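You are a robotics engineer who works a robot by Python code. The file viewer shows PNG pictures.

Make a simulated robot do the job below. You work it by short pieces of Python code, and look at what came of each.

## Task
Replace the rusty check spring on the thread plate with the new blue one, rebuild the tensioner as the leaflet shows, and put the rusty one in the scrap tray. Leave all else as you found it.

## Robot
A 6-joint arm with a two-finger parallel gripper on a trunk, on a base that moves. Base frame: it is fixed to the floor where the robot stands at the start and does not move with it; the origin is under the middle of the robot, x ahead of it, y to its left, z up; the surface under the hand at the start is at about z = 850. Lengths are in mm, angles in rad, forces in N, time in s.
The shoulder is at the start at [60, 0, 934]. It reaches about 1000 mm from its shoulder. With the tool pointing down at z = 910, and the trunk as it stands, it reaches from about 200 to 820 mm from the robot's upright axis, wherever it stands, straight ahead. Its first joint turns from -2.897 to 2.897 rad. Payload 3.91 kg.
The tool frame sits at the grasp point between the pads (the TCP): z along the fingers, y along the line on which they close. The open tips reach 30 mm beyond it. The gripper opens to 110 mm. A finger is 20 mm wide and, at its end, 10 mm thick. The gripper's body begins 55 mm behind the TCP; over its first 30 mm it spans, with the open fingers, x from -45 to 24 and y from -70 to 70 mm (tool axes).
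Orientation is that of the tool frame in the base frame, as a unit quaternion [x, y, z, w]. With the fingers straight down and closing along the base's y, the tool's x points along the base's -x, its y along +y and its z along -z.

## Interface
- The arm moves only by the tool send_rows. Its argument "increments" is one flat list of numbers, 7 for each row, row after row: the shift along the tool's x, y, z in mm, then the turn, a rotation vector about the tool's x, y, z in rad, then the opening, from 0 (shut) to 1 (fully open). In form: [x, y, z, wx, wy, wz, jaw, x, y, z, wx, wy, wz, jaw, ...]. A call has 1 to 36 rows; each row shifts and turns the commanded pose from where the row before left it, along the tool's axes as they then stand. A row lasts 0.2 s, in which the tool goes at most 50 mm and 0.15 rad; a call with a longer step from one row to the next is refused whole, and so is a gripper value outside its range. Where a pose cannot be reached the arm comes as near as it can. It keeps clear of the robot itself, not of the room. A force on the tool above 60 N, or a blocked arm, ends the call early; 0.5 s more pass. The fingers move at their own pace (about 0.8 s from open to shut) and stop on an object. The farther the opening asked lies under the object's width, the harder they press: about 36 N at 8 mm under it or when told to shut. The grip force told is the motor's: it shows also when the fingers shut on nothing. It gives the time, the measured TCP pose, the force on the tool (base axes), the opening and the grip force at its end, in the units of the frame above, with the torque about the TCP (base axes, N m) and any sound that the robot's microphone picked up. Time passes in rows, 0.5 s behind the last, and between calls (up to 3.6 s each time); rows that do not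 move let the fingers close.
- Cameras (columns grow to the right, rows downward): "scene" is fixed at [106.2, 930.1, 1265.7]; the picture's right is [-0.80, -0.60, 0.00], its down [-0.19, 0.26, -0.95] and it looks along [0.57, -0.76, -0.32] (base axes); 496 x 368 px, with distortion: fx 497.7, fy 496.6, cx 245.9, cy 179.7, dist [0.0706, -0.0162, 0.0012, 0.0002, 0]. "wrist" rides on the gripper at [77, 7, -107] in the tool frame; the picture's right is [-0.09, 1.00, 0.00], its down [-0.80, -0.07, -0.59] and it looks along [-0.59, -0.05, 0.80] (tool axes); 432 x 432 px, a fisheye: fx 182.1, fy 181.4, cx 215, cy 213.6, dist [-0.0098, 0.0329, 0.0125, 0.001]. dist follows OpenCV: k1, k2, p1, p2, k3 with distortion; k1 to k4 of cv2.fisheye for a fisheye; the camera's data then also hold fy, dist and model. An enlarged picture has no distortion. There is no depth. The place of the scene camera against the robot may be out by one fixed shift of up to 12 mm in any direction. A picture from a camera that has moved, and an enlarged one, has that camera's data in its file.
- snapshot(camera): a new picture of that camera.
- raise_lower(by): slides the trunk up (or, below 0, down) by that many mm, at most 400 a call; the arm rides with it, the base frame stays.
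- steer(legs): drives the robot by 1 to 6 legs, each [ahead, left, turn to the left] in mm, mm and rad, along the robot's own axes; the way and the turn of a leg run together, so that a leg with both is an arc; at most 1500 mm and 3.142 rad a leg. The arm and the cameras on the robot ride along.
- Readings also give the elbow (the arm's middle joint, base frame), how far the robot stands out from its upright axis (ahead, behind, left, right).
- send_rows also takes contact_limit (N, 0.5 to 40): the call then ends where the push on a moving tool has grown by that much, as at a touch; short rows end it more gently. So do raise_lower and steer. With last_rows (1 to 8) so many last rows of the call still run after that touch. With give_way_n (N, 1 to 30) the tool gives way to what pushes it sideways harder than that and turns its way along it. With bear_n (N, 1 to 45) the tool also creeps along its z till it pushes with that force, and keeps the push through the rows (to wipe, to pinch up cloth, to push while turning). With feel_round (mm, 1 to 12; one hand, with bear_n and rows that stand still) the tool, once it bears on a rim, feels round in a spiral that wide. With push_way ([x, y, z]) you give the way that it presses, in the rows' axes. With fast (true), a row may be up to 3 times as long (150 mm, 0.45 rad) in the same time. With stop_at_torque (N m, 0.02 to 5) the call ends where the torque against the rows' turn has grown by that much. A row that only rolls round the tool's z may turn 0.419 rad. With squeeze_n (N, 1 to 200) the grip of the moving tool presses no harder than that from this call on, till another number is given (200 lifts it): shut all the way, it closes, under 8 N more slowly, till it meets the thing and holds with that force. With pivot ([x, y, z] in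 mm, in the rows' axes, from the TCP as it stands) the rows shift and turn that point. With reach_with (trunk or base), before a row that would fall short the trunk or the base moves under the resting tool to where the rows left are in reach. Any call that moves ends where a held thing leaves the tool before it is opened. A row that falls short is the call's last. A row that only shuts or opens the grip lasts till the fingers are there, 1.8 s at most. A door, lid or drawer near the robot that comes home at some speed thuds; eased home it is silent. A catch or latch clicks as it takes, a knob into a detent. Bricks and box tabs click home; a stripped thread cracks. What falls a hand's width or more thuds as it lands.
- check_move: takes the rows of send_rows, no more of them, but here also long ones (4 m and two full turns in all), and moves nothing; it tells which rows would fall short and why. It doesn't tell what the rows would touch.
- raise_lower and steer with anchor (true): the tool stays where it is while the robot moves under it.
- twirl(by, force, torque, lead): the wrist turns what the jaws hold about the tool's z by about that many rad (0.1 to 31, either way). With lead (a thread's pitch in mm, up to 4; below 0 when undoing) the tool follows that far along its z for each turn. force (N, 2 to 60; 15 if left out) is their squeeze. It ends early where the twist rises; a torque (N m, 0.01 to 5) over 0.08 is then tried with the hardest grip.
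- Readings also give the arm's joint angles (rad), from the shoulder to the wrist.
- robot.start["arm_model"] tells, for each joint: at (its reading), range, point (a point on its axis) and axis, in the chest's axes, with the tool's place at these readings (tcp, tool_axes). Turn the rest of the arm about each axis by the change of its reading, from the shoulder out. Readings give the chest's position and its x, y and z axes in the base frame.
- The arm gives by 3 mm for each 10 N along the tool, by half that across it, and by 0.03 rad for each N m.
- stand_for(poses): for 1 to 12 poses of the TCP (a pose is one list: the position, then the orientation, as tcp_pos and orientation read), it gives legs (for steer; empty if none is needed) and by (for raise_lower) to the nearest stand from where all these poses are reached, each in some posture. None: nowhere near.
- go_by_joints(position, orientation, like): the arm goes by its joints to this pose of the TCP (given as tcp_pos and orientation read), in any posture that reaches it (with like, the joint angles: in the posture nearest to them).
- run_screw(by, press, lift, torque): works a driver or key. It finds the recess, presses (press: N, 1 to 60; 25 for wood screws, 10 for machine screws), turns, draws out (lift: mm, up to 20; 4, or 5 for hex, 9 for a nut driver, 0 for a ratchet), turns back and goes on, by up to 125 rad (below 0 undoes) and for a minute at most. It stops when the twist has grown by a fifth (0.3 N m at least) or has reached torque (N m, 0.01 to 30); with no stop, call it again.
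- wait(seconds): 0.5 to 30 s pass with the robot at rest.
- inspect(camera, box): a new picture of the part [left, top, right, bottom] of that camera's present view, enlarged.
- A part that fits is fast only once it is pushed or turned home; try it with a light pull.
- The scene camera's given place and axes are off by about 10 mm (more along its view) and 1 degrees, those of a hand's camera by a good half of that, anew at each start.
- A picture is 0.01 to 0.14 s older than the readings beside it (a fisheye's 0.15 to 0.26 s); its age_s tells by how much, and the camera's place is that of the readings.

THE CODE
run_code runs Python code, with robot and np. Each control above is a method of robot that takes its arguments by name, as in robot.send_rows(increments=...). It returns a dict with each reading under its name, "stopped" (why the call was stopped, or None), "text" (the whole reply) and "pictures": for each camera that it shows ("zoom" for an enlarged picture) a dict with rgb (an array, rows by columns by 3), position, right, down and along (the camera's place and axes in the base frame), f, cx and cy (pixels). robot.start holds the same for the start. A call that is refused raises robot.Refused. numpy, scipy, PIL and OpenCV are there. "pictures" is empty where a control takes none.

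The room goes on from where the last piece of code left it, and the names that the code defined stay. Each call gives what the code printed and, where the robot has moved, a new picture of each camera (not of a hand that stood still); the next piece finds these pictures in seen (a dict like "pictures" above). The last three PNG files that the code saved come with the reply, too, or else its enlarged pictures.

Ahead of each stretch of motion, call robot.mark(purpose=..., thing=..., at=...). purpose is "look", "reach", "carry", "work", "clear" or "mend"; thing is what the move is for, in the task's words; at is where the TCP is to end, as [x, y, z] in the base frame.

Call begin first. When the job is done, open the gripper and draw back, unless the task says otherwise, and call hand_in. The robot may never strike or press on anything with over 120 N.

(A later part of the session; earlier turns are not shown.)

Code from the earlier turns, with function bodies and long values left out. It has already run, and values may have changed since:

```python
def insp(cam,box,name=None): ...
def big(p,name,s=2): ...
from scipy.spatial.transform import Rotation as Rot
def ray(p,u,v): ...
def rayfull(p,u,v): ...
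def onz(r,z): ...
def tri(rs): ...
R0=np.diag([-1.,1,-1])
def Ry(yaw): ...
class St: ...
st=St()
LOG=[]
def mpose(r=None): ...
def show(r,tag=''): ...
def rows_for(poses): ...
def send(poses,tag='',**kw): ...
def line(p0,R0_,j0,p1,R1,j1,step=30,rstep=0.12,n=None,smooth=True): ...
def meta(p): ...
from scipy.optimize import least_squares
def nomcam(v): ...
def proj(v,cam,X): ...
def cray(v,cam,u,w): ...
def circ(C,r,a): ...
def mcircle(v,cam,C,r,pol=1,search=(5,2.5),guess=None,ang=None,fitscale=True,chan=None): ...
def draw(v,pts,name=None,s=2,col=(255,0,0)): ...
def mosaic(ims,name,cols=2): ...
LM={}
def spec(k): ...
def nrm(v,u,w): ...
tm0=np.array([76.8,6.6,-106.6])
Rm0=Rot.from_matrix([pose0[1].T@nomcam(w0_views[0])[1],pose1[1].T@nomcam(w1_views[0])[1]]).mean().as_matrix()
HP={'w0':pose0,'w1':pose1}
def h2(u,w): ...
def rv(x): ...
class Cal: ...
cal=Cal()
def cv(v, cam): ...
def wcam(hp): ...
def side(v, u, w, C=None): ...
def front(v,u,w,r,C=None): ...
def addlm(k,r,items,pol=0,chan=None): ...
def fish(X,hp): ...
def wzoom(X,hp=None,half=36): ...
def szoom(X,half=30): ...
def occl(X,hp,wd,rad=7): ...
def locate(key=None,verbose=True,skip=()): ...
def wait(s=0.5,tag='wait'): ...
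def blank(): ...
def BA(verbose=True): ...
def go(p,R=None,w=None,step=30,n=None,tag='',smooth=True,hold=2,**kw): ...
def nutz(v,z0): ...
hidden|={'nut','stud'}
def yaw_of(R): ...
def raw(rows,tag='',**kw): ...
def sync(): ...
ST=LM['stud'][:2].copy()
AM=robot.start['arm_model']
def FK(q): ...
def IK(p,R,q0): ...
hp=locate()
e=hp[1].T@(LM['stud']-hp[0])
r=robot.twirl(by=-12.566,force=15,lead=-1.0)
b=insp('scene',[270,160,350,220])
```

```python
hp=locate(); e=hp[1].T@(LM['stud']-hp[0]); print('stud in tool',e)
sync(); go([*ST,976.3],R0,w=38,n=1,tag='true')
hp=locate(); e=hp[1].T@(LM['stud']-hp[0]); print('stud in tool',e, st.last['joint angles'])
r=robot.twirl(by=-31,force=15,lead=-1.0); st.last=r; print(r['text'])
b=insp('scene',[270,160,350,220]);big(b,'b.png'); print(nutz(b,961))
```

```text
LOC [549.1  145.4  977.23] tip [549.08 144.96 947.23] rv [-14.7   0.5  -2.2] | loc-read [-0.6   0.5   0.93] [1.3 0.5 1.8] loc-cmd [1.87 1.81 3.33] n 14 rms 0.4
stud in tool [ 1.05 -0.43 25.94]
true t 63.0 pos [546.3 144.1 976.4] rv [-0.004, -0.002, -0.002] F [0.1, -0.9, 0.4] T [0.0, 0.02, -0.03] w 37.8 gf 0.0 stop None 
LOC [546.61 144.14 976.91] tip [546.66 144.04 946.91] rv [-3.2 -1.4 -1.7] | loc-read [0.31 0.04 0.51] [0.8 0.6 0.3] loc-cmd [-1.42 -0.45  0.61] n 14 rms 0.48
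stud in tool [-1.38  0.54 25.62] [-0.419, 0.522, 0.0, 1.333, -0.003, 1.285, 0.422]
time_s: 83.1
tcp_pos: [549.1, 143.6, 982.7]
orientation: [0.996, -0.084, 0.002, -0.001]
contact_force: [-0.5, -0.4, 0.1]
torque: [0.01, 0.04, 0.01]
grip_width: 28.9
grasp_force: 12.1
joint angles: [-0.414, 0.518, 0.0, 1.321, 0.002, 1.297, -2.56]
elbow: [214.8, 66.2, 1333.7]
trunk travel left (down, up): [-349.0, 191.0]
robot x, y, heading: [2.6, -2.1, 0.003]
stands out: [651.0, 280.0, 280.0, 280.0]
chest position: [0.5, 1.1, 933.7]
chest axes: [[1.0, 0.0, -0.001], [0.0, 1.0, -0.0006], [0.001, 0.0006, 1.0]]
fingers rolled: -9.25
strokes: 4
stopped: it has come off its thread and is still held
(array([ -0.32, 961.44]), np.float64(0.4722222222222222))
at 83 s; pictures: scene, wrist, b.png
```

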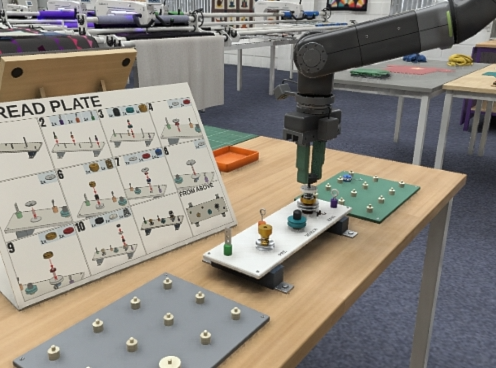

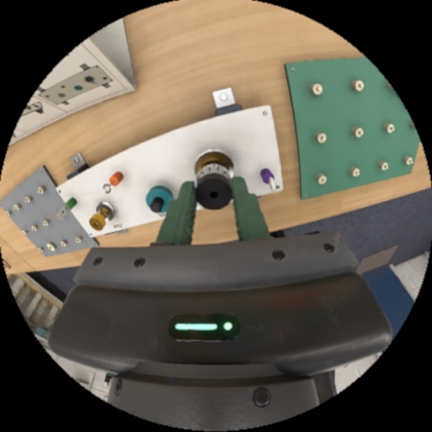

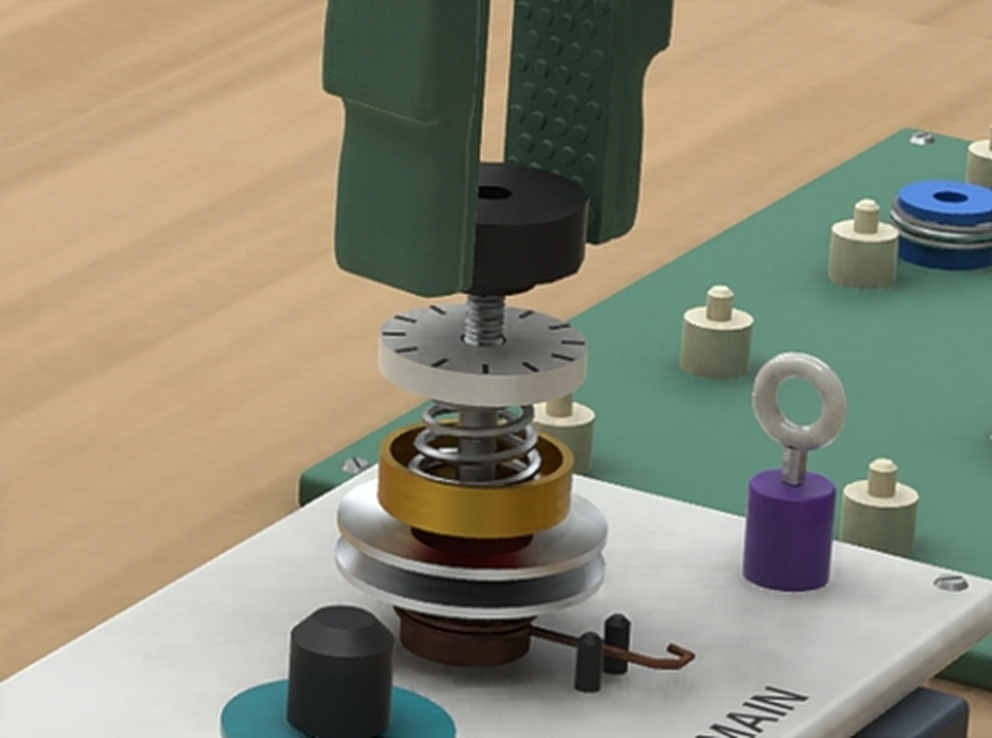

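```python
r0=st.last; wait()
hp=locate('w4')
def toolcam(): return cal.tm,cal.Rm
def held(r,zt,pol=-1,half=36,guess=None,search=(10,4,2),name='a.png',hp=None,view=None,fit=True,ang=None):
    # circle of radius r that lies level in the tool frame at depth zt
    hp=hp or st.hp
    a=view or wzoom(hp[0]+hp[1]@[0,0,28],hp,half); vv=cv(a,'w')
    m=mcircle(vv,toolcam(),[0,0,zt] if guess is None else [*guess,zt],r,pol,search=search,fitscale=fit,ang=ang)
    if m is None: big(a,name); print('no circle'); return None,a
    X=onz(cray(vv,toolcam(),*m['c']),zt); Xs=cal.tm+(X-cal.tm)/m['s']
    print('held at',X,'r',round(m['s']*r,2),'q',round(m['q'],2),'by size',Xs)
    if name: draw(a,[m['P']],name)
    return X,a
X,a=held(3.23,20.5)
c=nomcam(a); Rh=c[1]@Rm0.T; ph=c[0]-Rh@tm0
HP['w4']=((ph+mpose()[0]+mpose(r0)[0])/3,Rot.from_matrix([Rh,mpose()[1],mpose(r0)[1]]).mean().as_matrix())
BA()
for k in ['nut','stud','p00','blue']: print(k,LM[k])
hp=locate(); print('axis',hp[1][:,2]*1000)
b=insp('scene',[270,160,350,220]); print(nutz(b,962.6))
```

```text
wait t 83.6 pos [549.1 143.6 982.9] rv [-0.003, 0.0, 2.9733] F [-0.8, 0.5, -0.2] T [-0.01, 0.05, -0.01] w 28.7 gf 34.5 stop None 
LOC [548.65 144.17 983.33] tip [548.76 144.26 953.33] rv [  -5.3   -4.9 2974.4] | loc-read [-0.45  0.57  0.43] [ 3.1 -1.8  1.1] loc-cmd [ 0.62 -0.42  7.03] n 8 rms 0.56
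held at [-0.17 -0.05 20.5 ] r 3.29 q 1.0 by size [ 1.13  0.09 18.26]
scene [11.01 -1.88 -0.62] [-0.7   0.16 -0.95] wrist [-4.79  1.3   2.6 ] [ 0.41 -0.32  0.36] sd [0.38 0.22 0.52] [0.08 0.07 0.06] fg [-0.33  0.77 -0.01] fs [-0.01  0.23]
w0 [-0.01 -0.33 -0.18] [2.   1.08 0.05]
w1 [ 0.17  0.38 -1.45] [ 1.87 -0.01 -0.25]
w1s [-0.73 -0.1  -0.92] [ 0.17  0.39 -0.08]
w2 [ 0.81 -0.25  0.23] [-1.26 -0.67  0.27]
w3 [-0.09  0.36 -0.16] [ 0.64  0.61 -1.29]
w4 [-0.33  0.25  0.28] [ 0.72 -0.37  0.52]
rms 0.3986904504377251 0.46361899101513404 []
nut [548.28 144.44 952.89]
stud [548.25 144.46 951.18]
p00 [483.43  -2.85 867.86]
blue [ 607.54 -152.14  869.92]
LOC [548.96 144.07 983.08] tip [549.07 144.13 953.08] rv [  -5.1   -3.3 2974. ] | loc-read [-0.14  0.47  0.18] [ 2.1 -1.6  0.7] loc-cmd [ 0.93 -0.52  6.78] n 8 rms 0.48
axis [   3.62    1.89 -999.99]
(array([ -0.53, 962.77]), np.float64(0.7777777777777778))
at 84 s; pictures: scene, wrist, a.png
```

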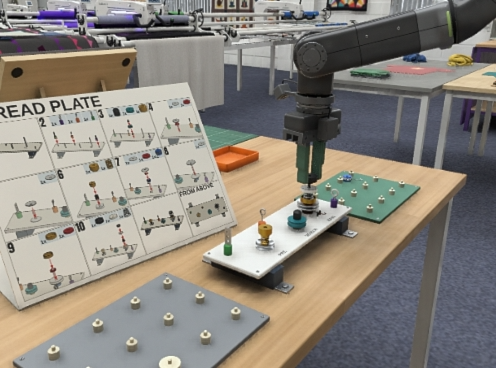

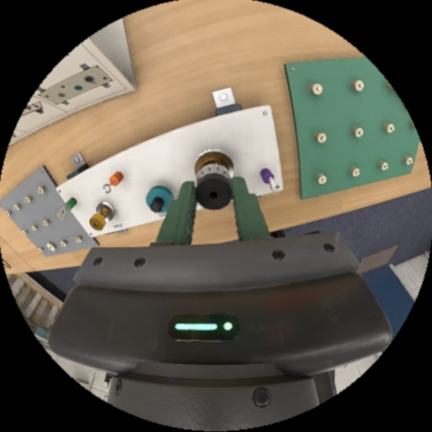

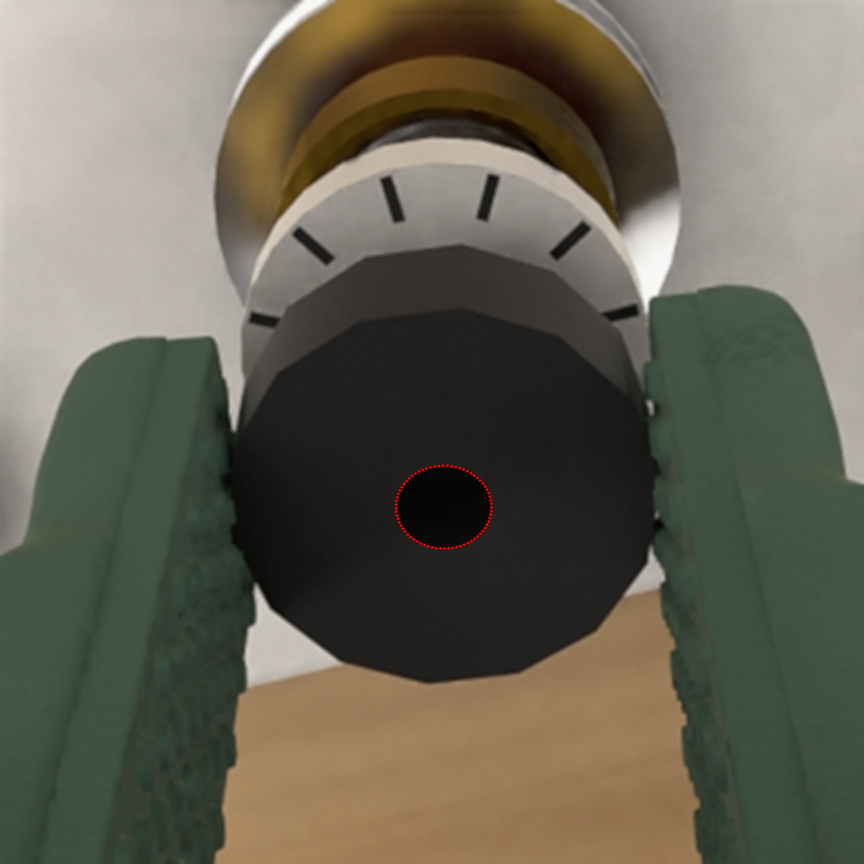

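```python
ST=LM['stud'][:2].copy(); ZP=LM['p00'][2]; ZS=LM['stud'][2]
def arc(p1,zA,zB,R1=None,w=None,vmax=36,acc=11,hA=22,hB=35,v_lift=14,w_at=0.0,hold=2):
    """straight up to zA, a curve to zB over p1, straight down to p1"""
    p0=st.p.copy(); p1=np.array(p1,float); R1=st.R if R1 is None else R1; j1=st.jaw if w is None else w/110
    A=np.r_[p0[:2],max(zA,p0[2]+.01)]; B=np.r_[p1[:2],max(zB,p1[2]+.01)]
    t=np.linspace(0,1,400)[:,None]
    top=max(A[2],B[2])
    c1=np.r_[A[:2],max(A[2]+hA,top)]; c2=np.r_[B[:2],max(B[2]+hB,top)]
    C=(1-t)**3*A+3*t*(1-t)**2*c1+3*t*t*(1-t)*c2+t**3*B
    P=np.vstack([np.linspace(p0,A,60)[:-1],C,np.linspace(B,p1,60)[1:]])
    s=np.r_[0,np.cumsum(np.linalg.norm(np.diff(P,axis=0),axis=1))]; sA,sB=s[59],s[458]
    u=np.clip((s-sA)/(sB-sA),0,1); rot=Rot.from_matrix(st.R.T@R1).as_rotvec(); ang=np.linalg.norm(rot)
    v=np.full(len(s),float(vmax)); v[s<=sA]=v_lift; v[s>=sB]=v_lift
    if ang>1e-3: v[(s>=sA)&(s<=sB)]=np.minimum(v[(s>=sA)&(s<=sB)],(sB-sA)/ang*0.14)
    v[0]=v[-1]=1.0
    for i in range(1,len(s)): v[i]=min(v[i],np.sqrt(v[i-1]**2+2*acc*(s[i]-s[i-1])))
    for i in range(len(s)-2,-1,-1): v[i]=min(v[i],np.sqrt(v[i+1]**2+2*(acc if s[i]<sB else acc*.5)*(s[i+1]-s[i])))
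    T=np.r_[0,np.cumsum(np.diff(s)*2/(v[1:]+v[:-1]))]; n=int(np.ceil(T[-1])); out=[]
    for tt in np.linspace(0,T[-1],n+1)[1:]:
        q=np.array([np.interp(tt,T,P[:,k]) for k in range(3)]); uu=np.interp(tt,T,u)
        out.append((q,st.R@rv(rot*uu),j1 if uu>w_at else st.jaw))
    return out+[out[-1]]*hold
sync(); st.jaw=0.0
tgt=np.r_[LM['p02'][:2],ZP+34.6+5.7+4]
L=arc(tgt,st.p[2]+10,tgt[2]+10,R0); print(len(L),np.array([l[0] for l in L])[::3])
robot.mark(purpose='carry',thing='tensioner nut to a peg',at=[*map(float,LM['p02'][:2]),float(ZP+34.6)])
send(L,'over peg',squeeze_n=15)
hp=locate(); X,a=held(3.23,20.4); print(st.last['joint angles'])
print('nut bottom',hp[0]+hp[1]@[X[0],X[1],34.6],'peg',LM['p02'])
b=szoom(LM['p02']+[0,0,12]);big(b,'b.png')
```

```text
27 [[ 548.96  144.07  989.25]
 [ 540.95  109.07 1001.18]
 [ 531.47   67.63  999.87]
 [ 522.04   26.38  995.48]
 [ 512.68  -14.53  988.49]
 [ 503.47  -54.81  978.39]
 [ 494.59  -93.6   963.47]
 [ 487.18 -126.    937.71]
 [ 486.12 -130.66  912.16]]
over peg t 89.7 pos [ 487.5 -130.1  912.3] rv [0.004, 0.0, 0.002] F [0.4, 0.8, 0.0] T [0.01, 0.01, 0.01] w 28.8 gf 16.0 stop None 
LOC [ 486.8  -130.87  912.16] tip [ 486.8  -130.75  882.16] rv [3.8 0.1 3.8] | loc-read [-0.7  -0.77 -0.14] [-0.2  0.   1.8] loc-cmd [ 0.68 -0.21 -0.01] n 3 rms 0.14
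held at [-0.11 -0.04 20.4 ] r 3.28 q 1.0 by size [ 0.94  0.08 18.58]
[0.15, 0.476, 0.0, 1.611, 0.003, 1.054, -0.155]
nut bottom [ 486.91 -130.77  877.56] peg [ 486.12 -130.66  867.87]
at 90 s; pictures: scene, wrist, a.png, b.png
```

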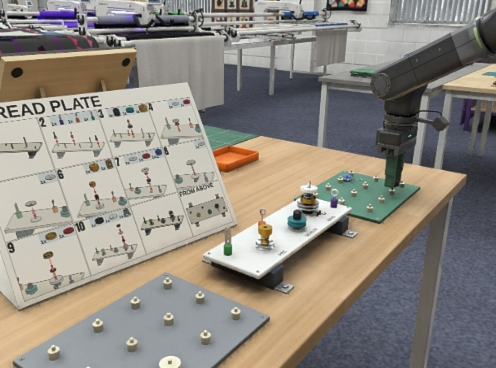

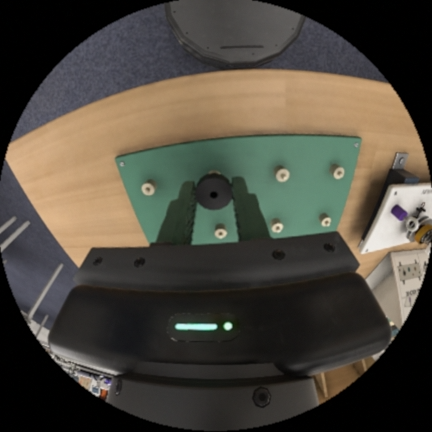

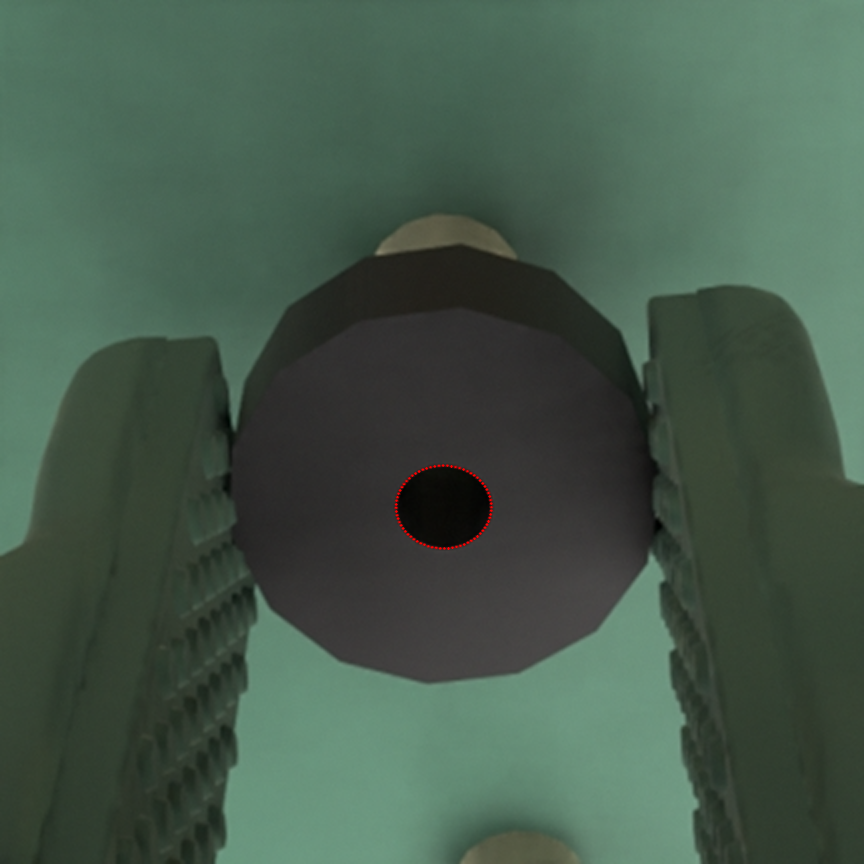

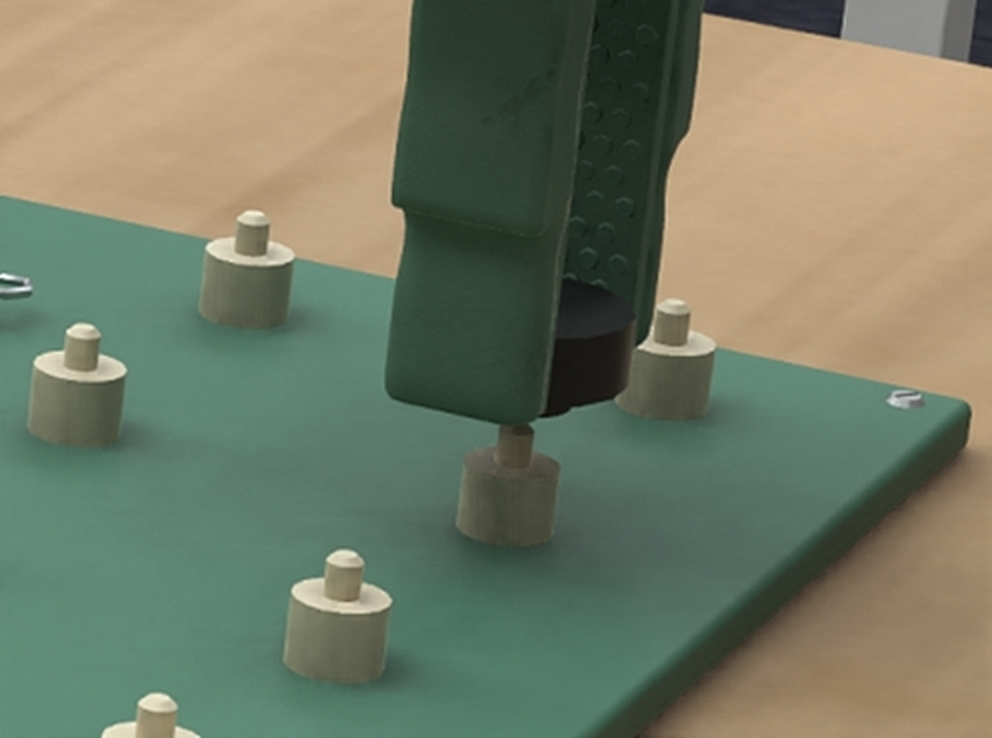

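```python
def down(dxy,dz,first=3.0,step=5,tag='down',lim=5,hold=2,w=None,**kw):
    """lower by dz; the sideways correction is spent in the first mm"""
    p0=st.p.copy(); j=st.jaw if w is None else w/110; first=min(first,dz)
    zs=[first]; 
    if dz>first+0.01:
        rest=dz-first; last=min(1.5,rest); n=int(np.ceil((rest-last)/step))
        zs+=list(first+(rest-last)*np.arange(1,n+1)/max(n,1))+[dz]
    L=[(p0+[dxy[0],dxy[1],-z],st.R,j) for z in zs]
    if lim: kw['contact_limit']=lim
    r=send(L+[L[-1]]*hold,tag,**kw)
    if 'mean force' in r: print('   mean force',r['mean force'])
    return r
def jaw(w,tag='jaw',hold=1,**kw):
    return send([(st.p,st.R,w/110)]*(1+hold),tag,**kw)
nb=hp[0]+hp[1]@[X[0],X[1],34.6]
r=down(LM['p02'][:2]-nb[:2],nb[2]-ZP+0.4)
hp=locate(); X,a=held(3.23,20.4)
print('nut bottom',hp[0]+hp[1]@[X[0],X[1],34.6],'peg',LM['p02'])
b=szoom(LM['p02']+[0,0,12]);big(b,'b.png')
```

```text
down t 91.1 pos [ 486.5 -129.9  902.3] rv [0.004, 0.0, 0.002] F [0.4, 0.6, 0.8] T [0.0, -0.01, 0.0] w 28.8 gf 15.7 stop None 
   mean force [0.26, 0.13, 1.12]
LOC [ 485.94 -129.72  902.33] tip [ 485.94 -129.61  872.33] rv [3.8 0.  3.7] | loc-read [-0.56  0.18  0.03] [-0.2  0.   1.7] loc-cmd [0.62 0.82 0.25] n 3 rms 0.17
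held at [-0.12 -0.03 20.4 ] r 3.29 q 1.0 by size [ 1.13  0.1  18.25]
nut bottom [ 486.06 -129.62  867.73] peg [ 486.12 -130.66  867.87]
at 91 s; pictures: scene, wrist, a.png, b.png
```

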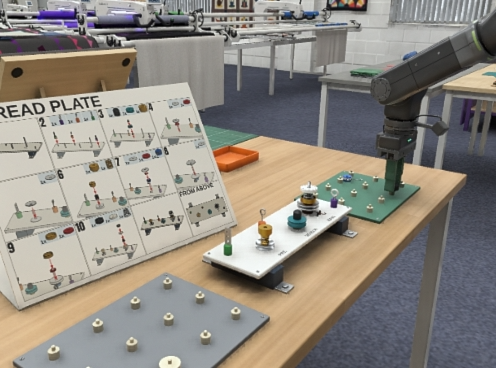

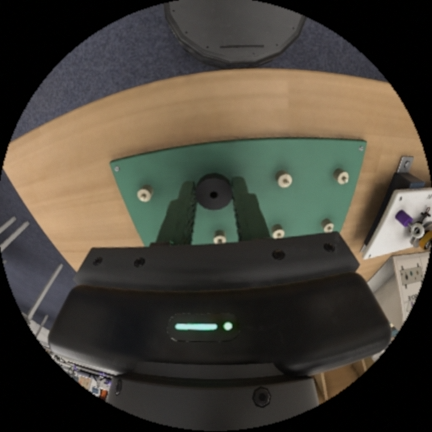

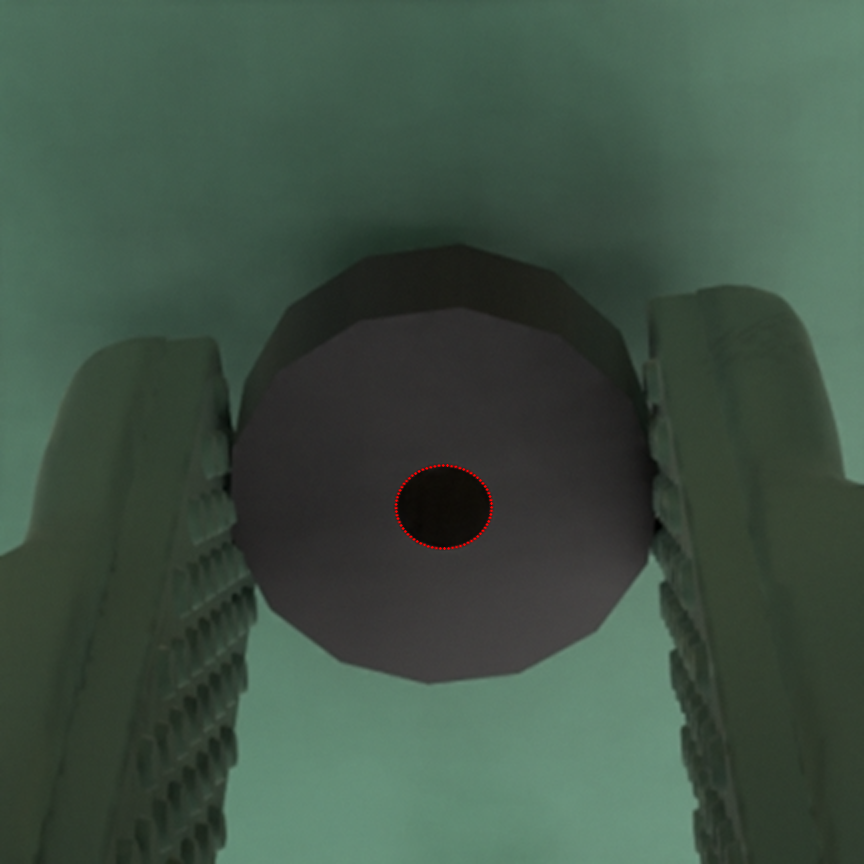

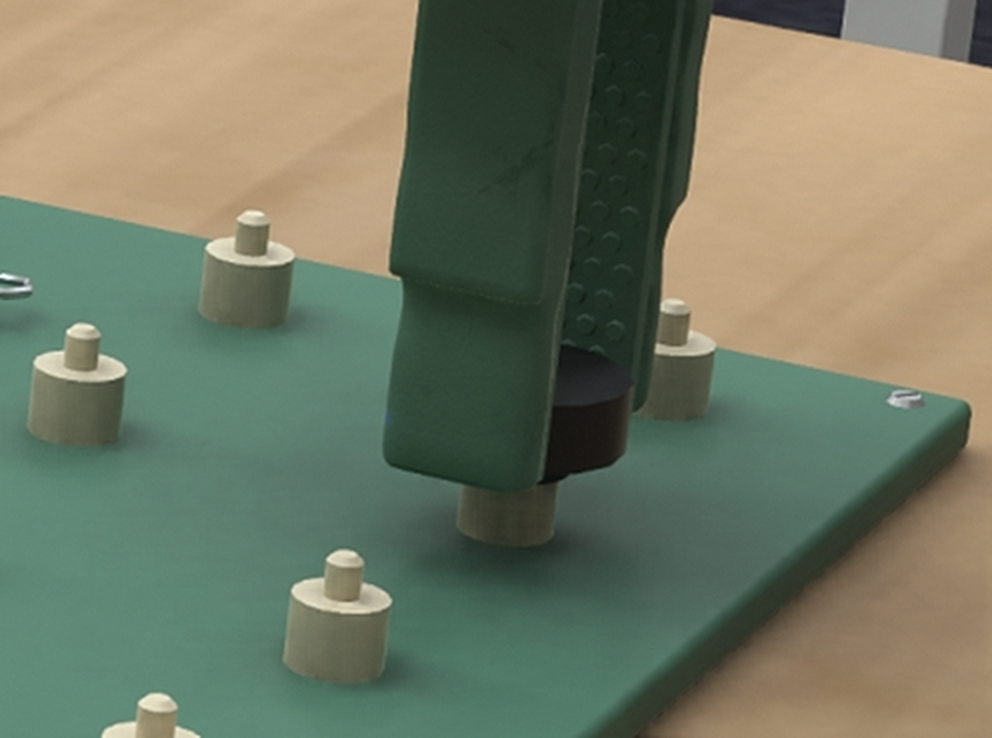

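```python
print(st.last['joint angles'])
PARK={'nut':'p02'}
robot.mark(purpose='clear',thing='tensioner nut',at=[*map(float,st.p[:2]),float(st.p[2]+14)])
jaw(40,hold=0)
st.p=st.p+[0.65,0.3,0.1]; st.R=rv([0.0035,0,0.003])@st.R
hidden.add('p02'); hidden.discard('stud')
robot.mark(purpose='reach',thing='tensioner dial',at=[*map(float,ST),962.5])
L=arc([*ST,962.5],st.p[2]+16,988,R0,w=42,hA=40,hB=20); print(len(L))
send(L,'at dial')
hp=locate(); print(st.last['joint angles'],'stud in tool',hp[1].T@(LM['stud']-hp[0]))
a=wzoom(st.tip);big(a,'a.png')
b=szoom([*ST,930],36);big(b,'b.png')
c=szoom(LM['p02']+[0,0,12]);big(c,'c.png')
```

```text
[0.15, 0.489, 0.0, 1.627, 0.003, 1.026, -0.155]
jaw t 92.1 pos [ 486.5 -130.5  902.3] rv [0.004, 0.002, 0.002] F [0.0, -0.4, -0.7] T [0.01, 0.02, 0.02] w 39.9 gf 0.1 stop None 
17
at dial t 96.2 pos [548.1 146.2 960. ] rv [-0.008, 0.0, -0.006] F [0.6, -0.8, -0.3] T [-0.01, -0.04, 0.01] w 42.8 gf 0.1 stop None 
LOC [548.12 147.24 961.05] tip [548.08 147.05 931.05] rv [-6.1  1.2 -5.1] | loc-read [0.02 1.04 1.05] [1.9 1.2 0.9] loc-cmd [-0.14  2.78 -1.45] n 13 rms 0.58
[-0.421, 0.541, 0.0, 1.354, -0.007, 1.248, 0.428] stud in tool [-0.16 -2.72  9.89]
at 96 s; pictures: scene, wrist, a.png, b.png, c.png
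```

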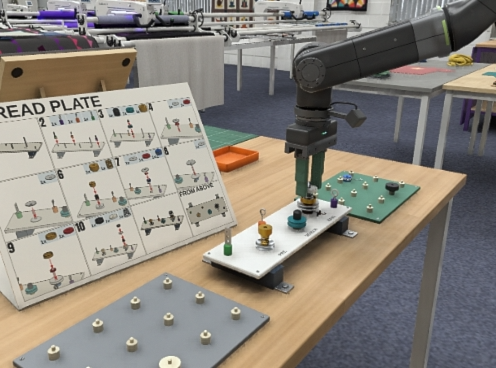

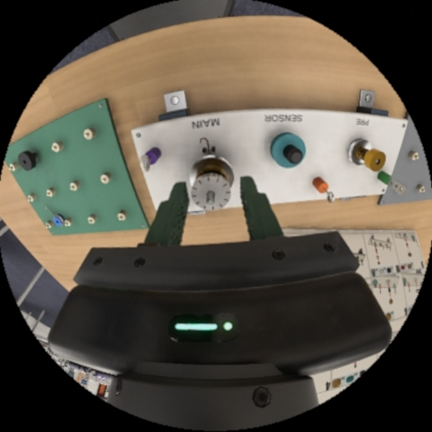

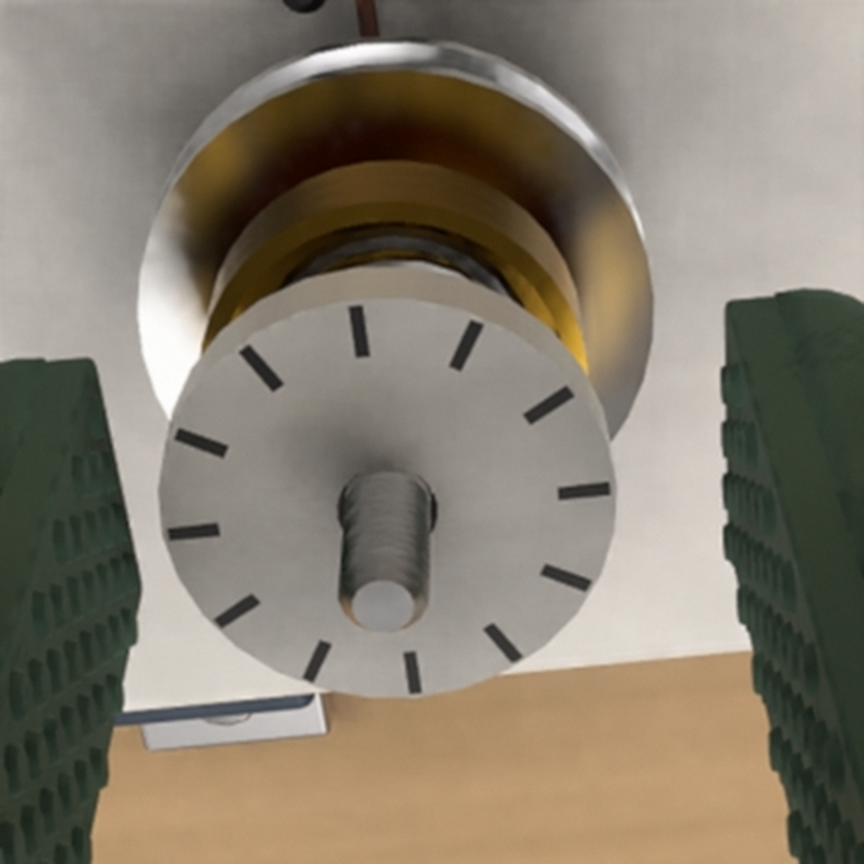

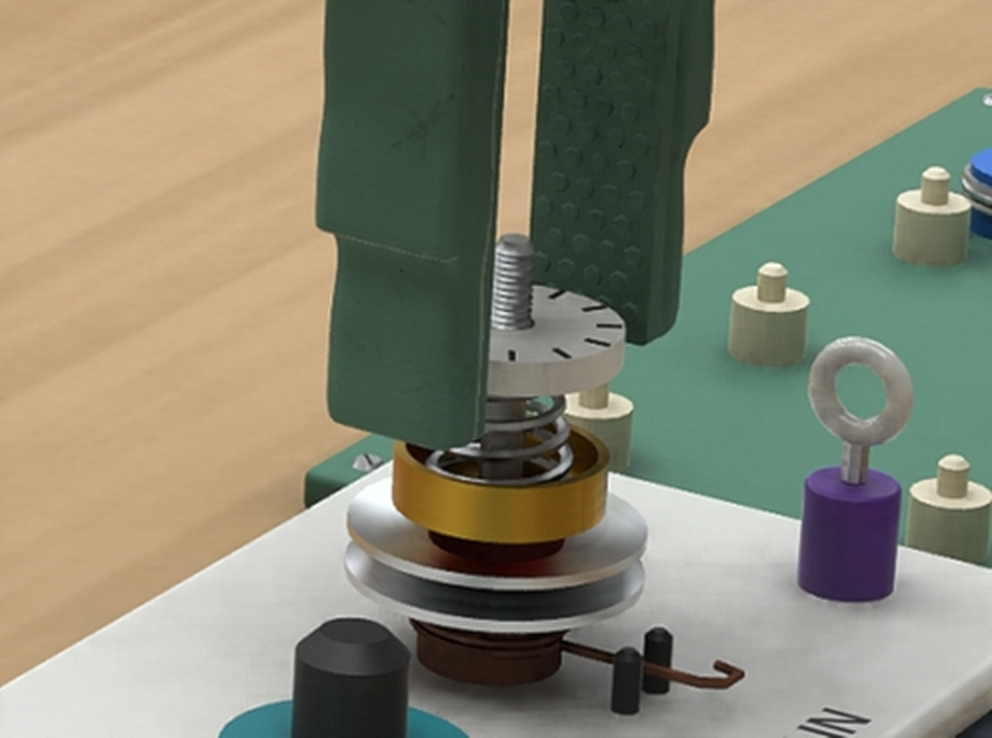

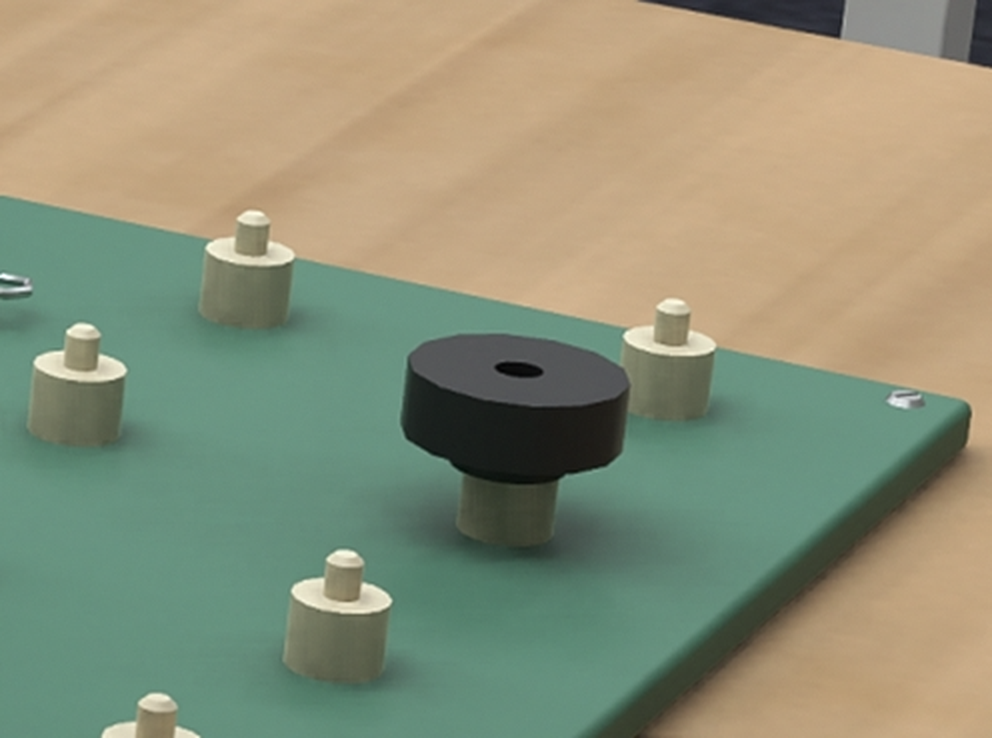

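```python
wait(); hp=locate(); print(st.last['joint angles'],'stud in tool',hp[1].T@(LM['stud']-hp[0])); print(st.last['text']); blank()
```

```text
wait t 96.7 pos [548.1 146.3 960. ] rv [-0.008, 0.0, -0.006] F [0.9, -0.4, 0.5] T [0.0, 0.02, -0.01] w 42.8 gf 0.2 stop None 
LOC [548.1  145.8  961.27] tip [548.06 145.61 931.27] rv [-6.2  1.3 -5.2] | loc-read [-0.   -0.5   1.27] [1.8 1.2 0.8] loc-cmd [-0.15  1.34 -1.23] n 13 rms 0.56
[-0.421, 0.541, 0.0, 1.354, -0.007, 1.248, 0.428] stud in tool [-0.17 -1.28 10.1 ]
time_s: 96.7
tcp_pos: [548.1, 146.3, 960.0]
orientation: [0.003, 1.0, -0.004, 0.0]
contact_force: [0.9, -0.4, 0.5]
mean force: [0.23, 0.2, 0.03]
torque: [0.0, 0.02, -0.01]
grip_width: 42.8
grasp_force: 0.2
joint angles: [-0.421, 0.541, 0.0, 1.354, -0.007, 1.248, 0.428]
elbow: [221.8, 70.4, 1328.2]
trunk travel left (down, up): [-349.0, 191.0]
robot x, y, heading: [2.6, -2.1, 0.003]
stands out: [595.0, 280.0, 280.0, 280.0]
chest position: [2.0, 1.4, 931.8]
chest axes: [[1.0, 0.0, -0.001], [0.0, 1.0, -0.0006], [0.001, 0.0006, 1.0]]
at 97 s; pictures: scene, wrist, a.png
```

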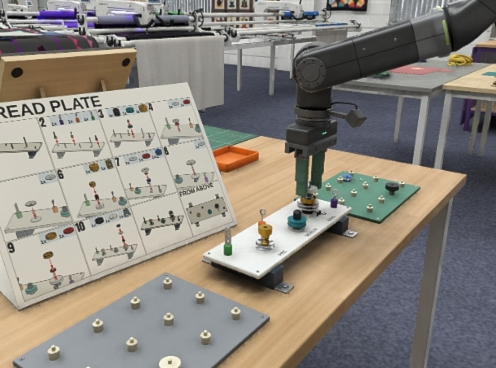

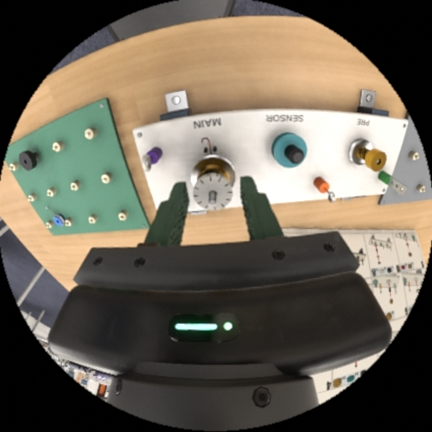

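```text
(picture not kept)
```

```python
TR=[]
_locate=locate
def locate(key=None,verbose=True,skip=()):
    hp=_locate(key,verbose,skip); q=np.array(st.last['joint angles'])
    TR.append((st.last['time_s'],st.p.copy(),st.R.copy(),hp,q,mpose()))
    if verbose: print('    q',q.tolist(),'q-qcmd',((q-IK(st.p,st.R,q))*1000).round(1),'qloc-qcmd',((IK(*hp,q)-IK(st.p,st.R,q))*1000).round(1))
    return hp
st.p=st.p+[-0.1,1.2,-1.2]; st.R=rv([-0.0045,0,-0.0035])@st.R
hp=locate()
go([*ST,962.0],R0,w=37,n=2,tag='centre',hold=3)
hp=locate(); print('stud in tool',hp[1].T@(LM['stud']-hp[0])); blank()
```

```text
LOC [547.98 145.8  961.26] tip [547.96 145.61 931.26] rv [-6.2  0.7 -4.9] | loc-read [-0.12 -0.5   1.26] [1.8 0.7 1.1] loc-cmd [-0.17  0.14 -0.04] n 12 rms 0.43
    q [-0.421, 0.541, 0.0, 1.354, -0.007, 1.248, 0.428] q-qcmd [-1.5 -3.5  0.   4.8 -2.9 -2.   3.8] qloc-qcmd [-0.9  0.3  0.  -0.1 -1.3  1.2  2.7]
centre t 97.8 pos [548.9 144.8 961.4] rv [0.004, 0.0, 0.004] F [-0.6, -0.6, 0.6] T [0.01, 0.0, -0.01] w 36.5 gf 0.1 stop None 
LOC [548.72 144.21 961.78] tip [548.72 144.37 931.78] rv [ 5.1 -0.2  3.2] | loc-read [-0.18 -0.59  0.38] [ 1.1 -0.2 -0.8] loc-cmd [ 0.46 -0.24 -0.22] n 13 rms 0.43
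    q [-0.414, 0.539, 0.0, 1.351, 0.003, 1.248, 0.41] q-qcmd [ 1.5 -3.7  0.   1.9  2.8 -2.1 -5.5] qloc-qcmd [ 2.7  0.2  0.  -0.6  4.8 -1.9 -7.4]
stud in tool [ 0.47  0.19 10.6 ]
at 98 s; pictures: scene, wrist, a.png
```

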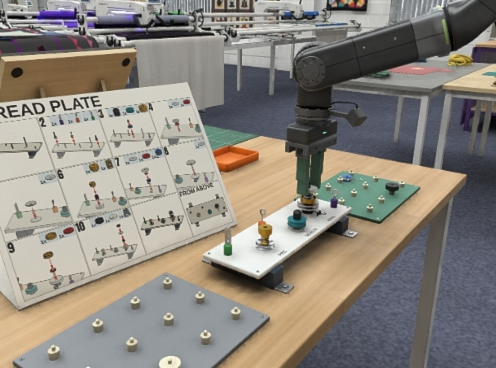

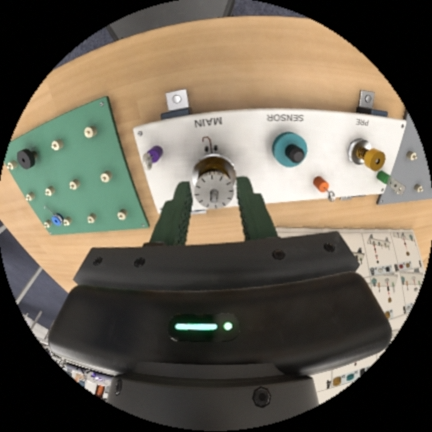

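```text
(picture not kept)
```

```python
def grip(n=12,hold=2):
    r=send([(st.p,st.R,0.0)]*(1+hold),'grip',squeeze_n=n); print('   mean force',r.get('mean force')); return r
grip(12)
hp=locate(); zt=hp[0][2]-938.65; X,a=held(16,zt,pol=0); print(zt)
b=szoom([*ST,930],36);big(b,'b.png')
```

```text
grip t 99.4 pos [550.4 144.4 961.4] rv [0.002, 0.004, 0.004] F [0.3, -0.9, -0.7] T [-0.02, 0.01, -0.02] w 31.6 gf 9.8 stop None 
   mean force [-0.07, 0.02, 0.13]
LOC [549.47 144.38 962.4 ] tip [549.32 144.47 932.4 ] rv [3.2 4.9 3. ] | loc-read [-0.93 -0.02  1.  ] [ 1.2  0.9 -1. ] loc-cmd [ 1.22 -0.08  0.4 ] n 13 rms 0.51
    q [-0.414, 0.541, 0.0, 1.347, 0.003, 1.253, 0.41] q-qcmd [ 1.5 -1.7  0.  -2.1  2.8  2.9 -5.5] qloc-qcmd [ 3.1  3.5  0.  -7.6  5.1  7.3 -7.7]
held at [ 0.35 -0.07 23.75] r 16.06 q 0.53 by size [ 0.61 -0.04 23.27]
23.745124516516398
at 99 s; pictures: scene, wrist, a.png, b.png
```

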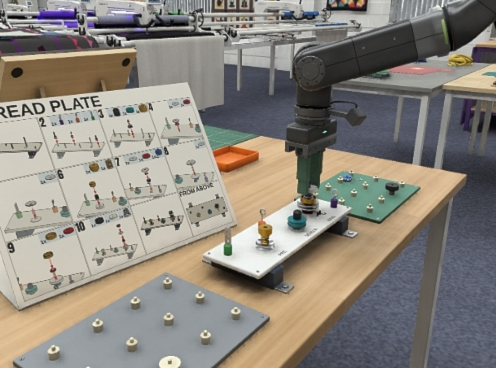

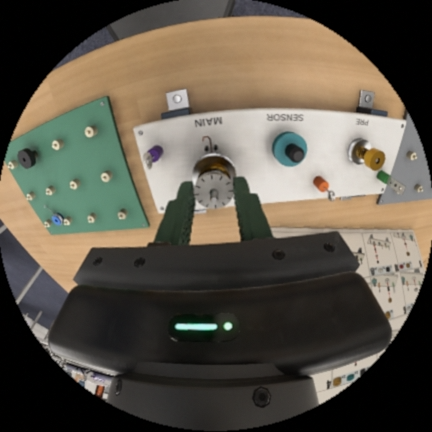

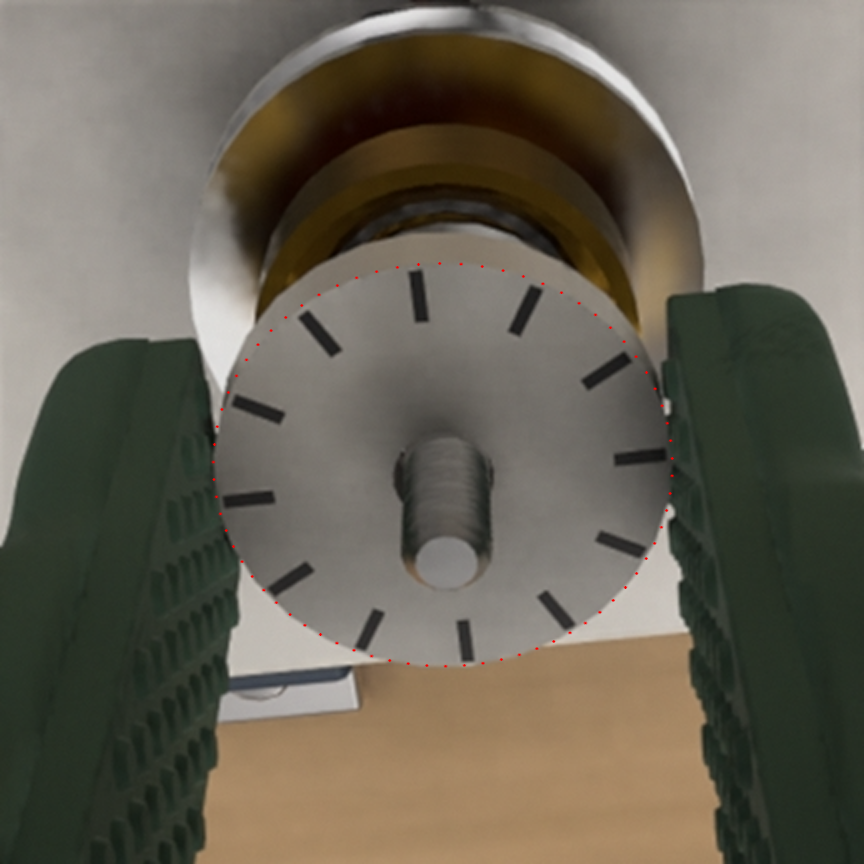

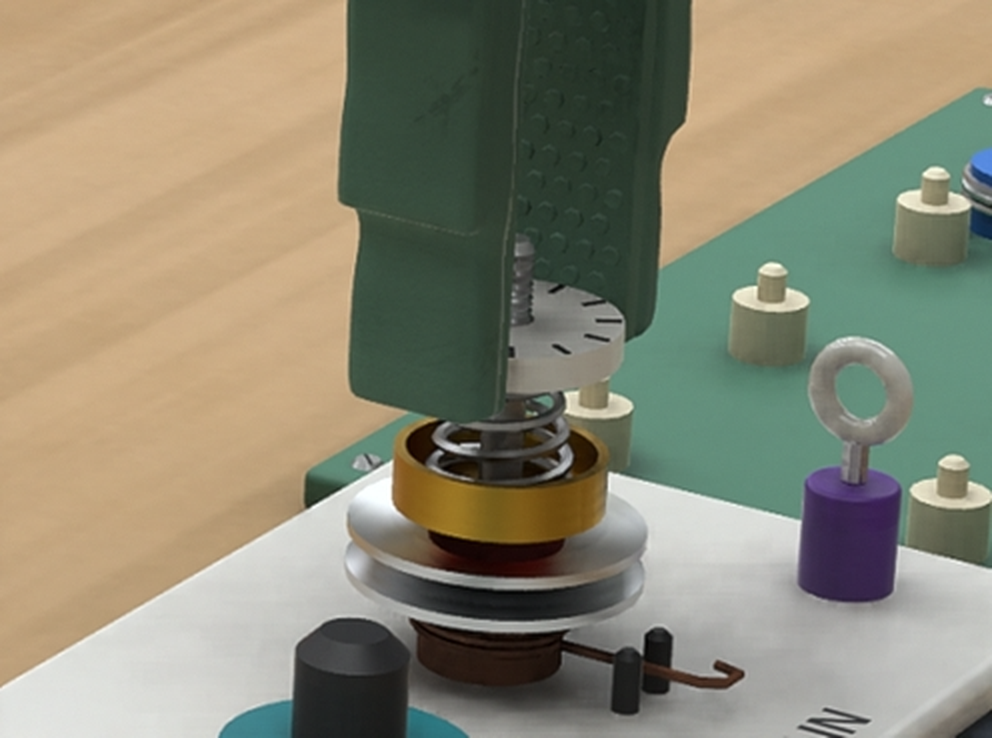

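```python
def arc2(p1,zA,zB,R1=R0,w=None,**kw):
    kw.setdefault('acc',8); kw.setdefault('hold',4); kw.setdefault('vmax',34)
    return arc(p1,zA,zB,R1,w,**kw)
def to_peg(name,peg,zb,xoff=0,v_lift=10,**kw):
    tgt=np.r_[LM[peg][:2]+[xoff,0],ZP+zb+5.7+3]
    robot.mark(purpose='carry',thing=name+' to a peg',at=[*map(float,tgt[:2]),float(ZP+zb)])
    send(arc2(tgt,ZS+zb+4,tgt[2]+10,v_lift=v_lift,hA=18,**kw),'over peg'); PARK[name]=peg; hidden.add(peg)
    return locate()
def where(X,zb): return st.hp[0]+st.hp[1]@[X[0],X[1],zb]
hp=to_peg('dial','p21',28.15,0.0)
X,a=held(16,23.15,pol=0); X2,_=held(3.4,23.15,pol=0,view=a,guess=X[:2],search=(4,2),name=None)
print('bottom',where(X,28.15),'peg',LM['p21'])
b=szoom(LM['p21']+[0,0,12]);big(b,'b.png')
c=szoom([*ST,925],28);big(c,'c.png')
```

```text
over peg t 104.0 pos [613.8 -64.  904.2] rv [0.004, 0.002, 0.004] F [-0.2, -0.2, -0.1] T [0.0, 0.02, -0.01] w 31.6 gf 9.7 stop None 
LOC [613.48 -64.86 904.23] tip [613.41 -64.73 874.23] rv [4.6 2.5 2.7] | loc-read [-0.32 -0.86  0.03] [ 0.6  0.5 -1.3] loc-cmd [ 0.74 -0.74 -0.49] n 7 rms 0.34
    q [-0.002, 0.702, 0.0, 1.262, 0.003, 1.18, -0.003] q-qcmd [-0.5 -0.6  0.  -1.4  2.9  4.1 -4.5] qloc-qcmd [ 3.   3.4  0.  -5.3  5.   4.5 -7.6]
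held at [ 0.63 -0.   23.15] r 16.03 q 0.72 by size [ 0.77  0.01 22.92]
held at [ 0.65  0.01 23.15] r 3.5 q 1.0 by size [ 2.77  0.24 19.38]
bottom [612.78 -64.74 876.08] peg [612.74 -64.13 867.86]
at 104 s; pictures: scene, wrist, a.png, b.png, c.png
```

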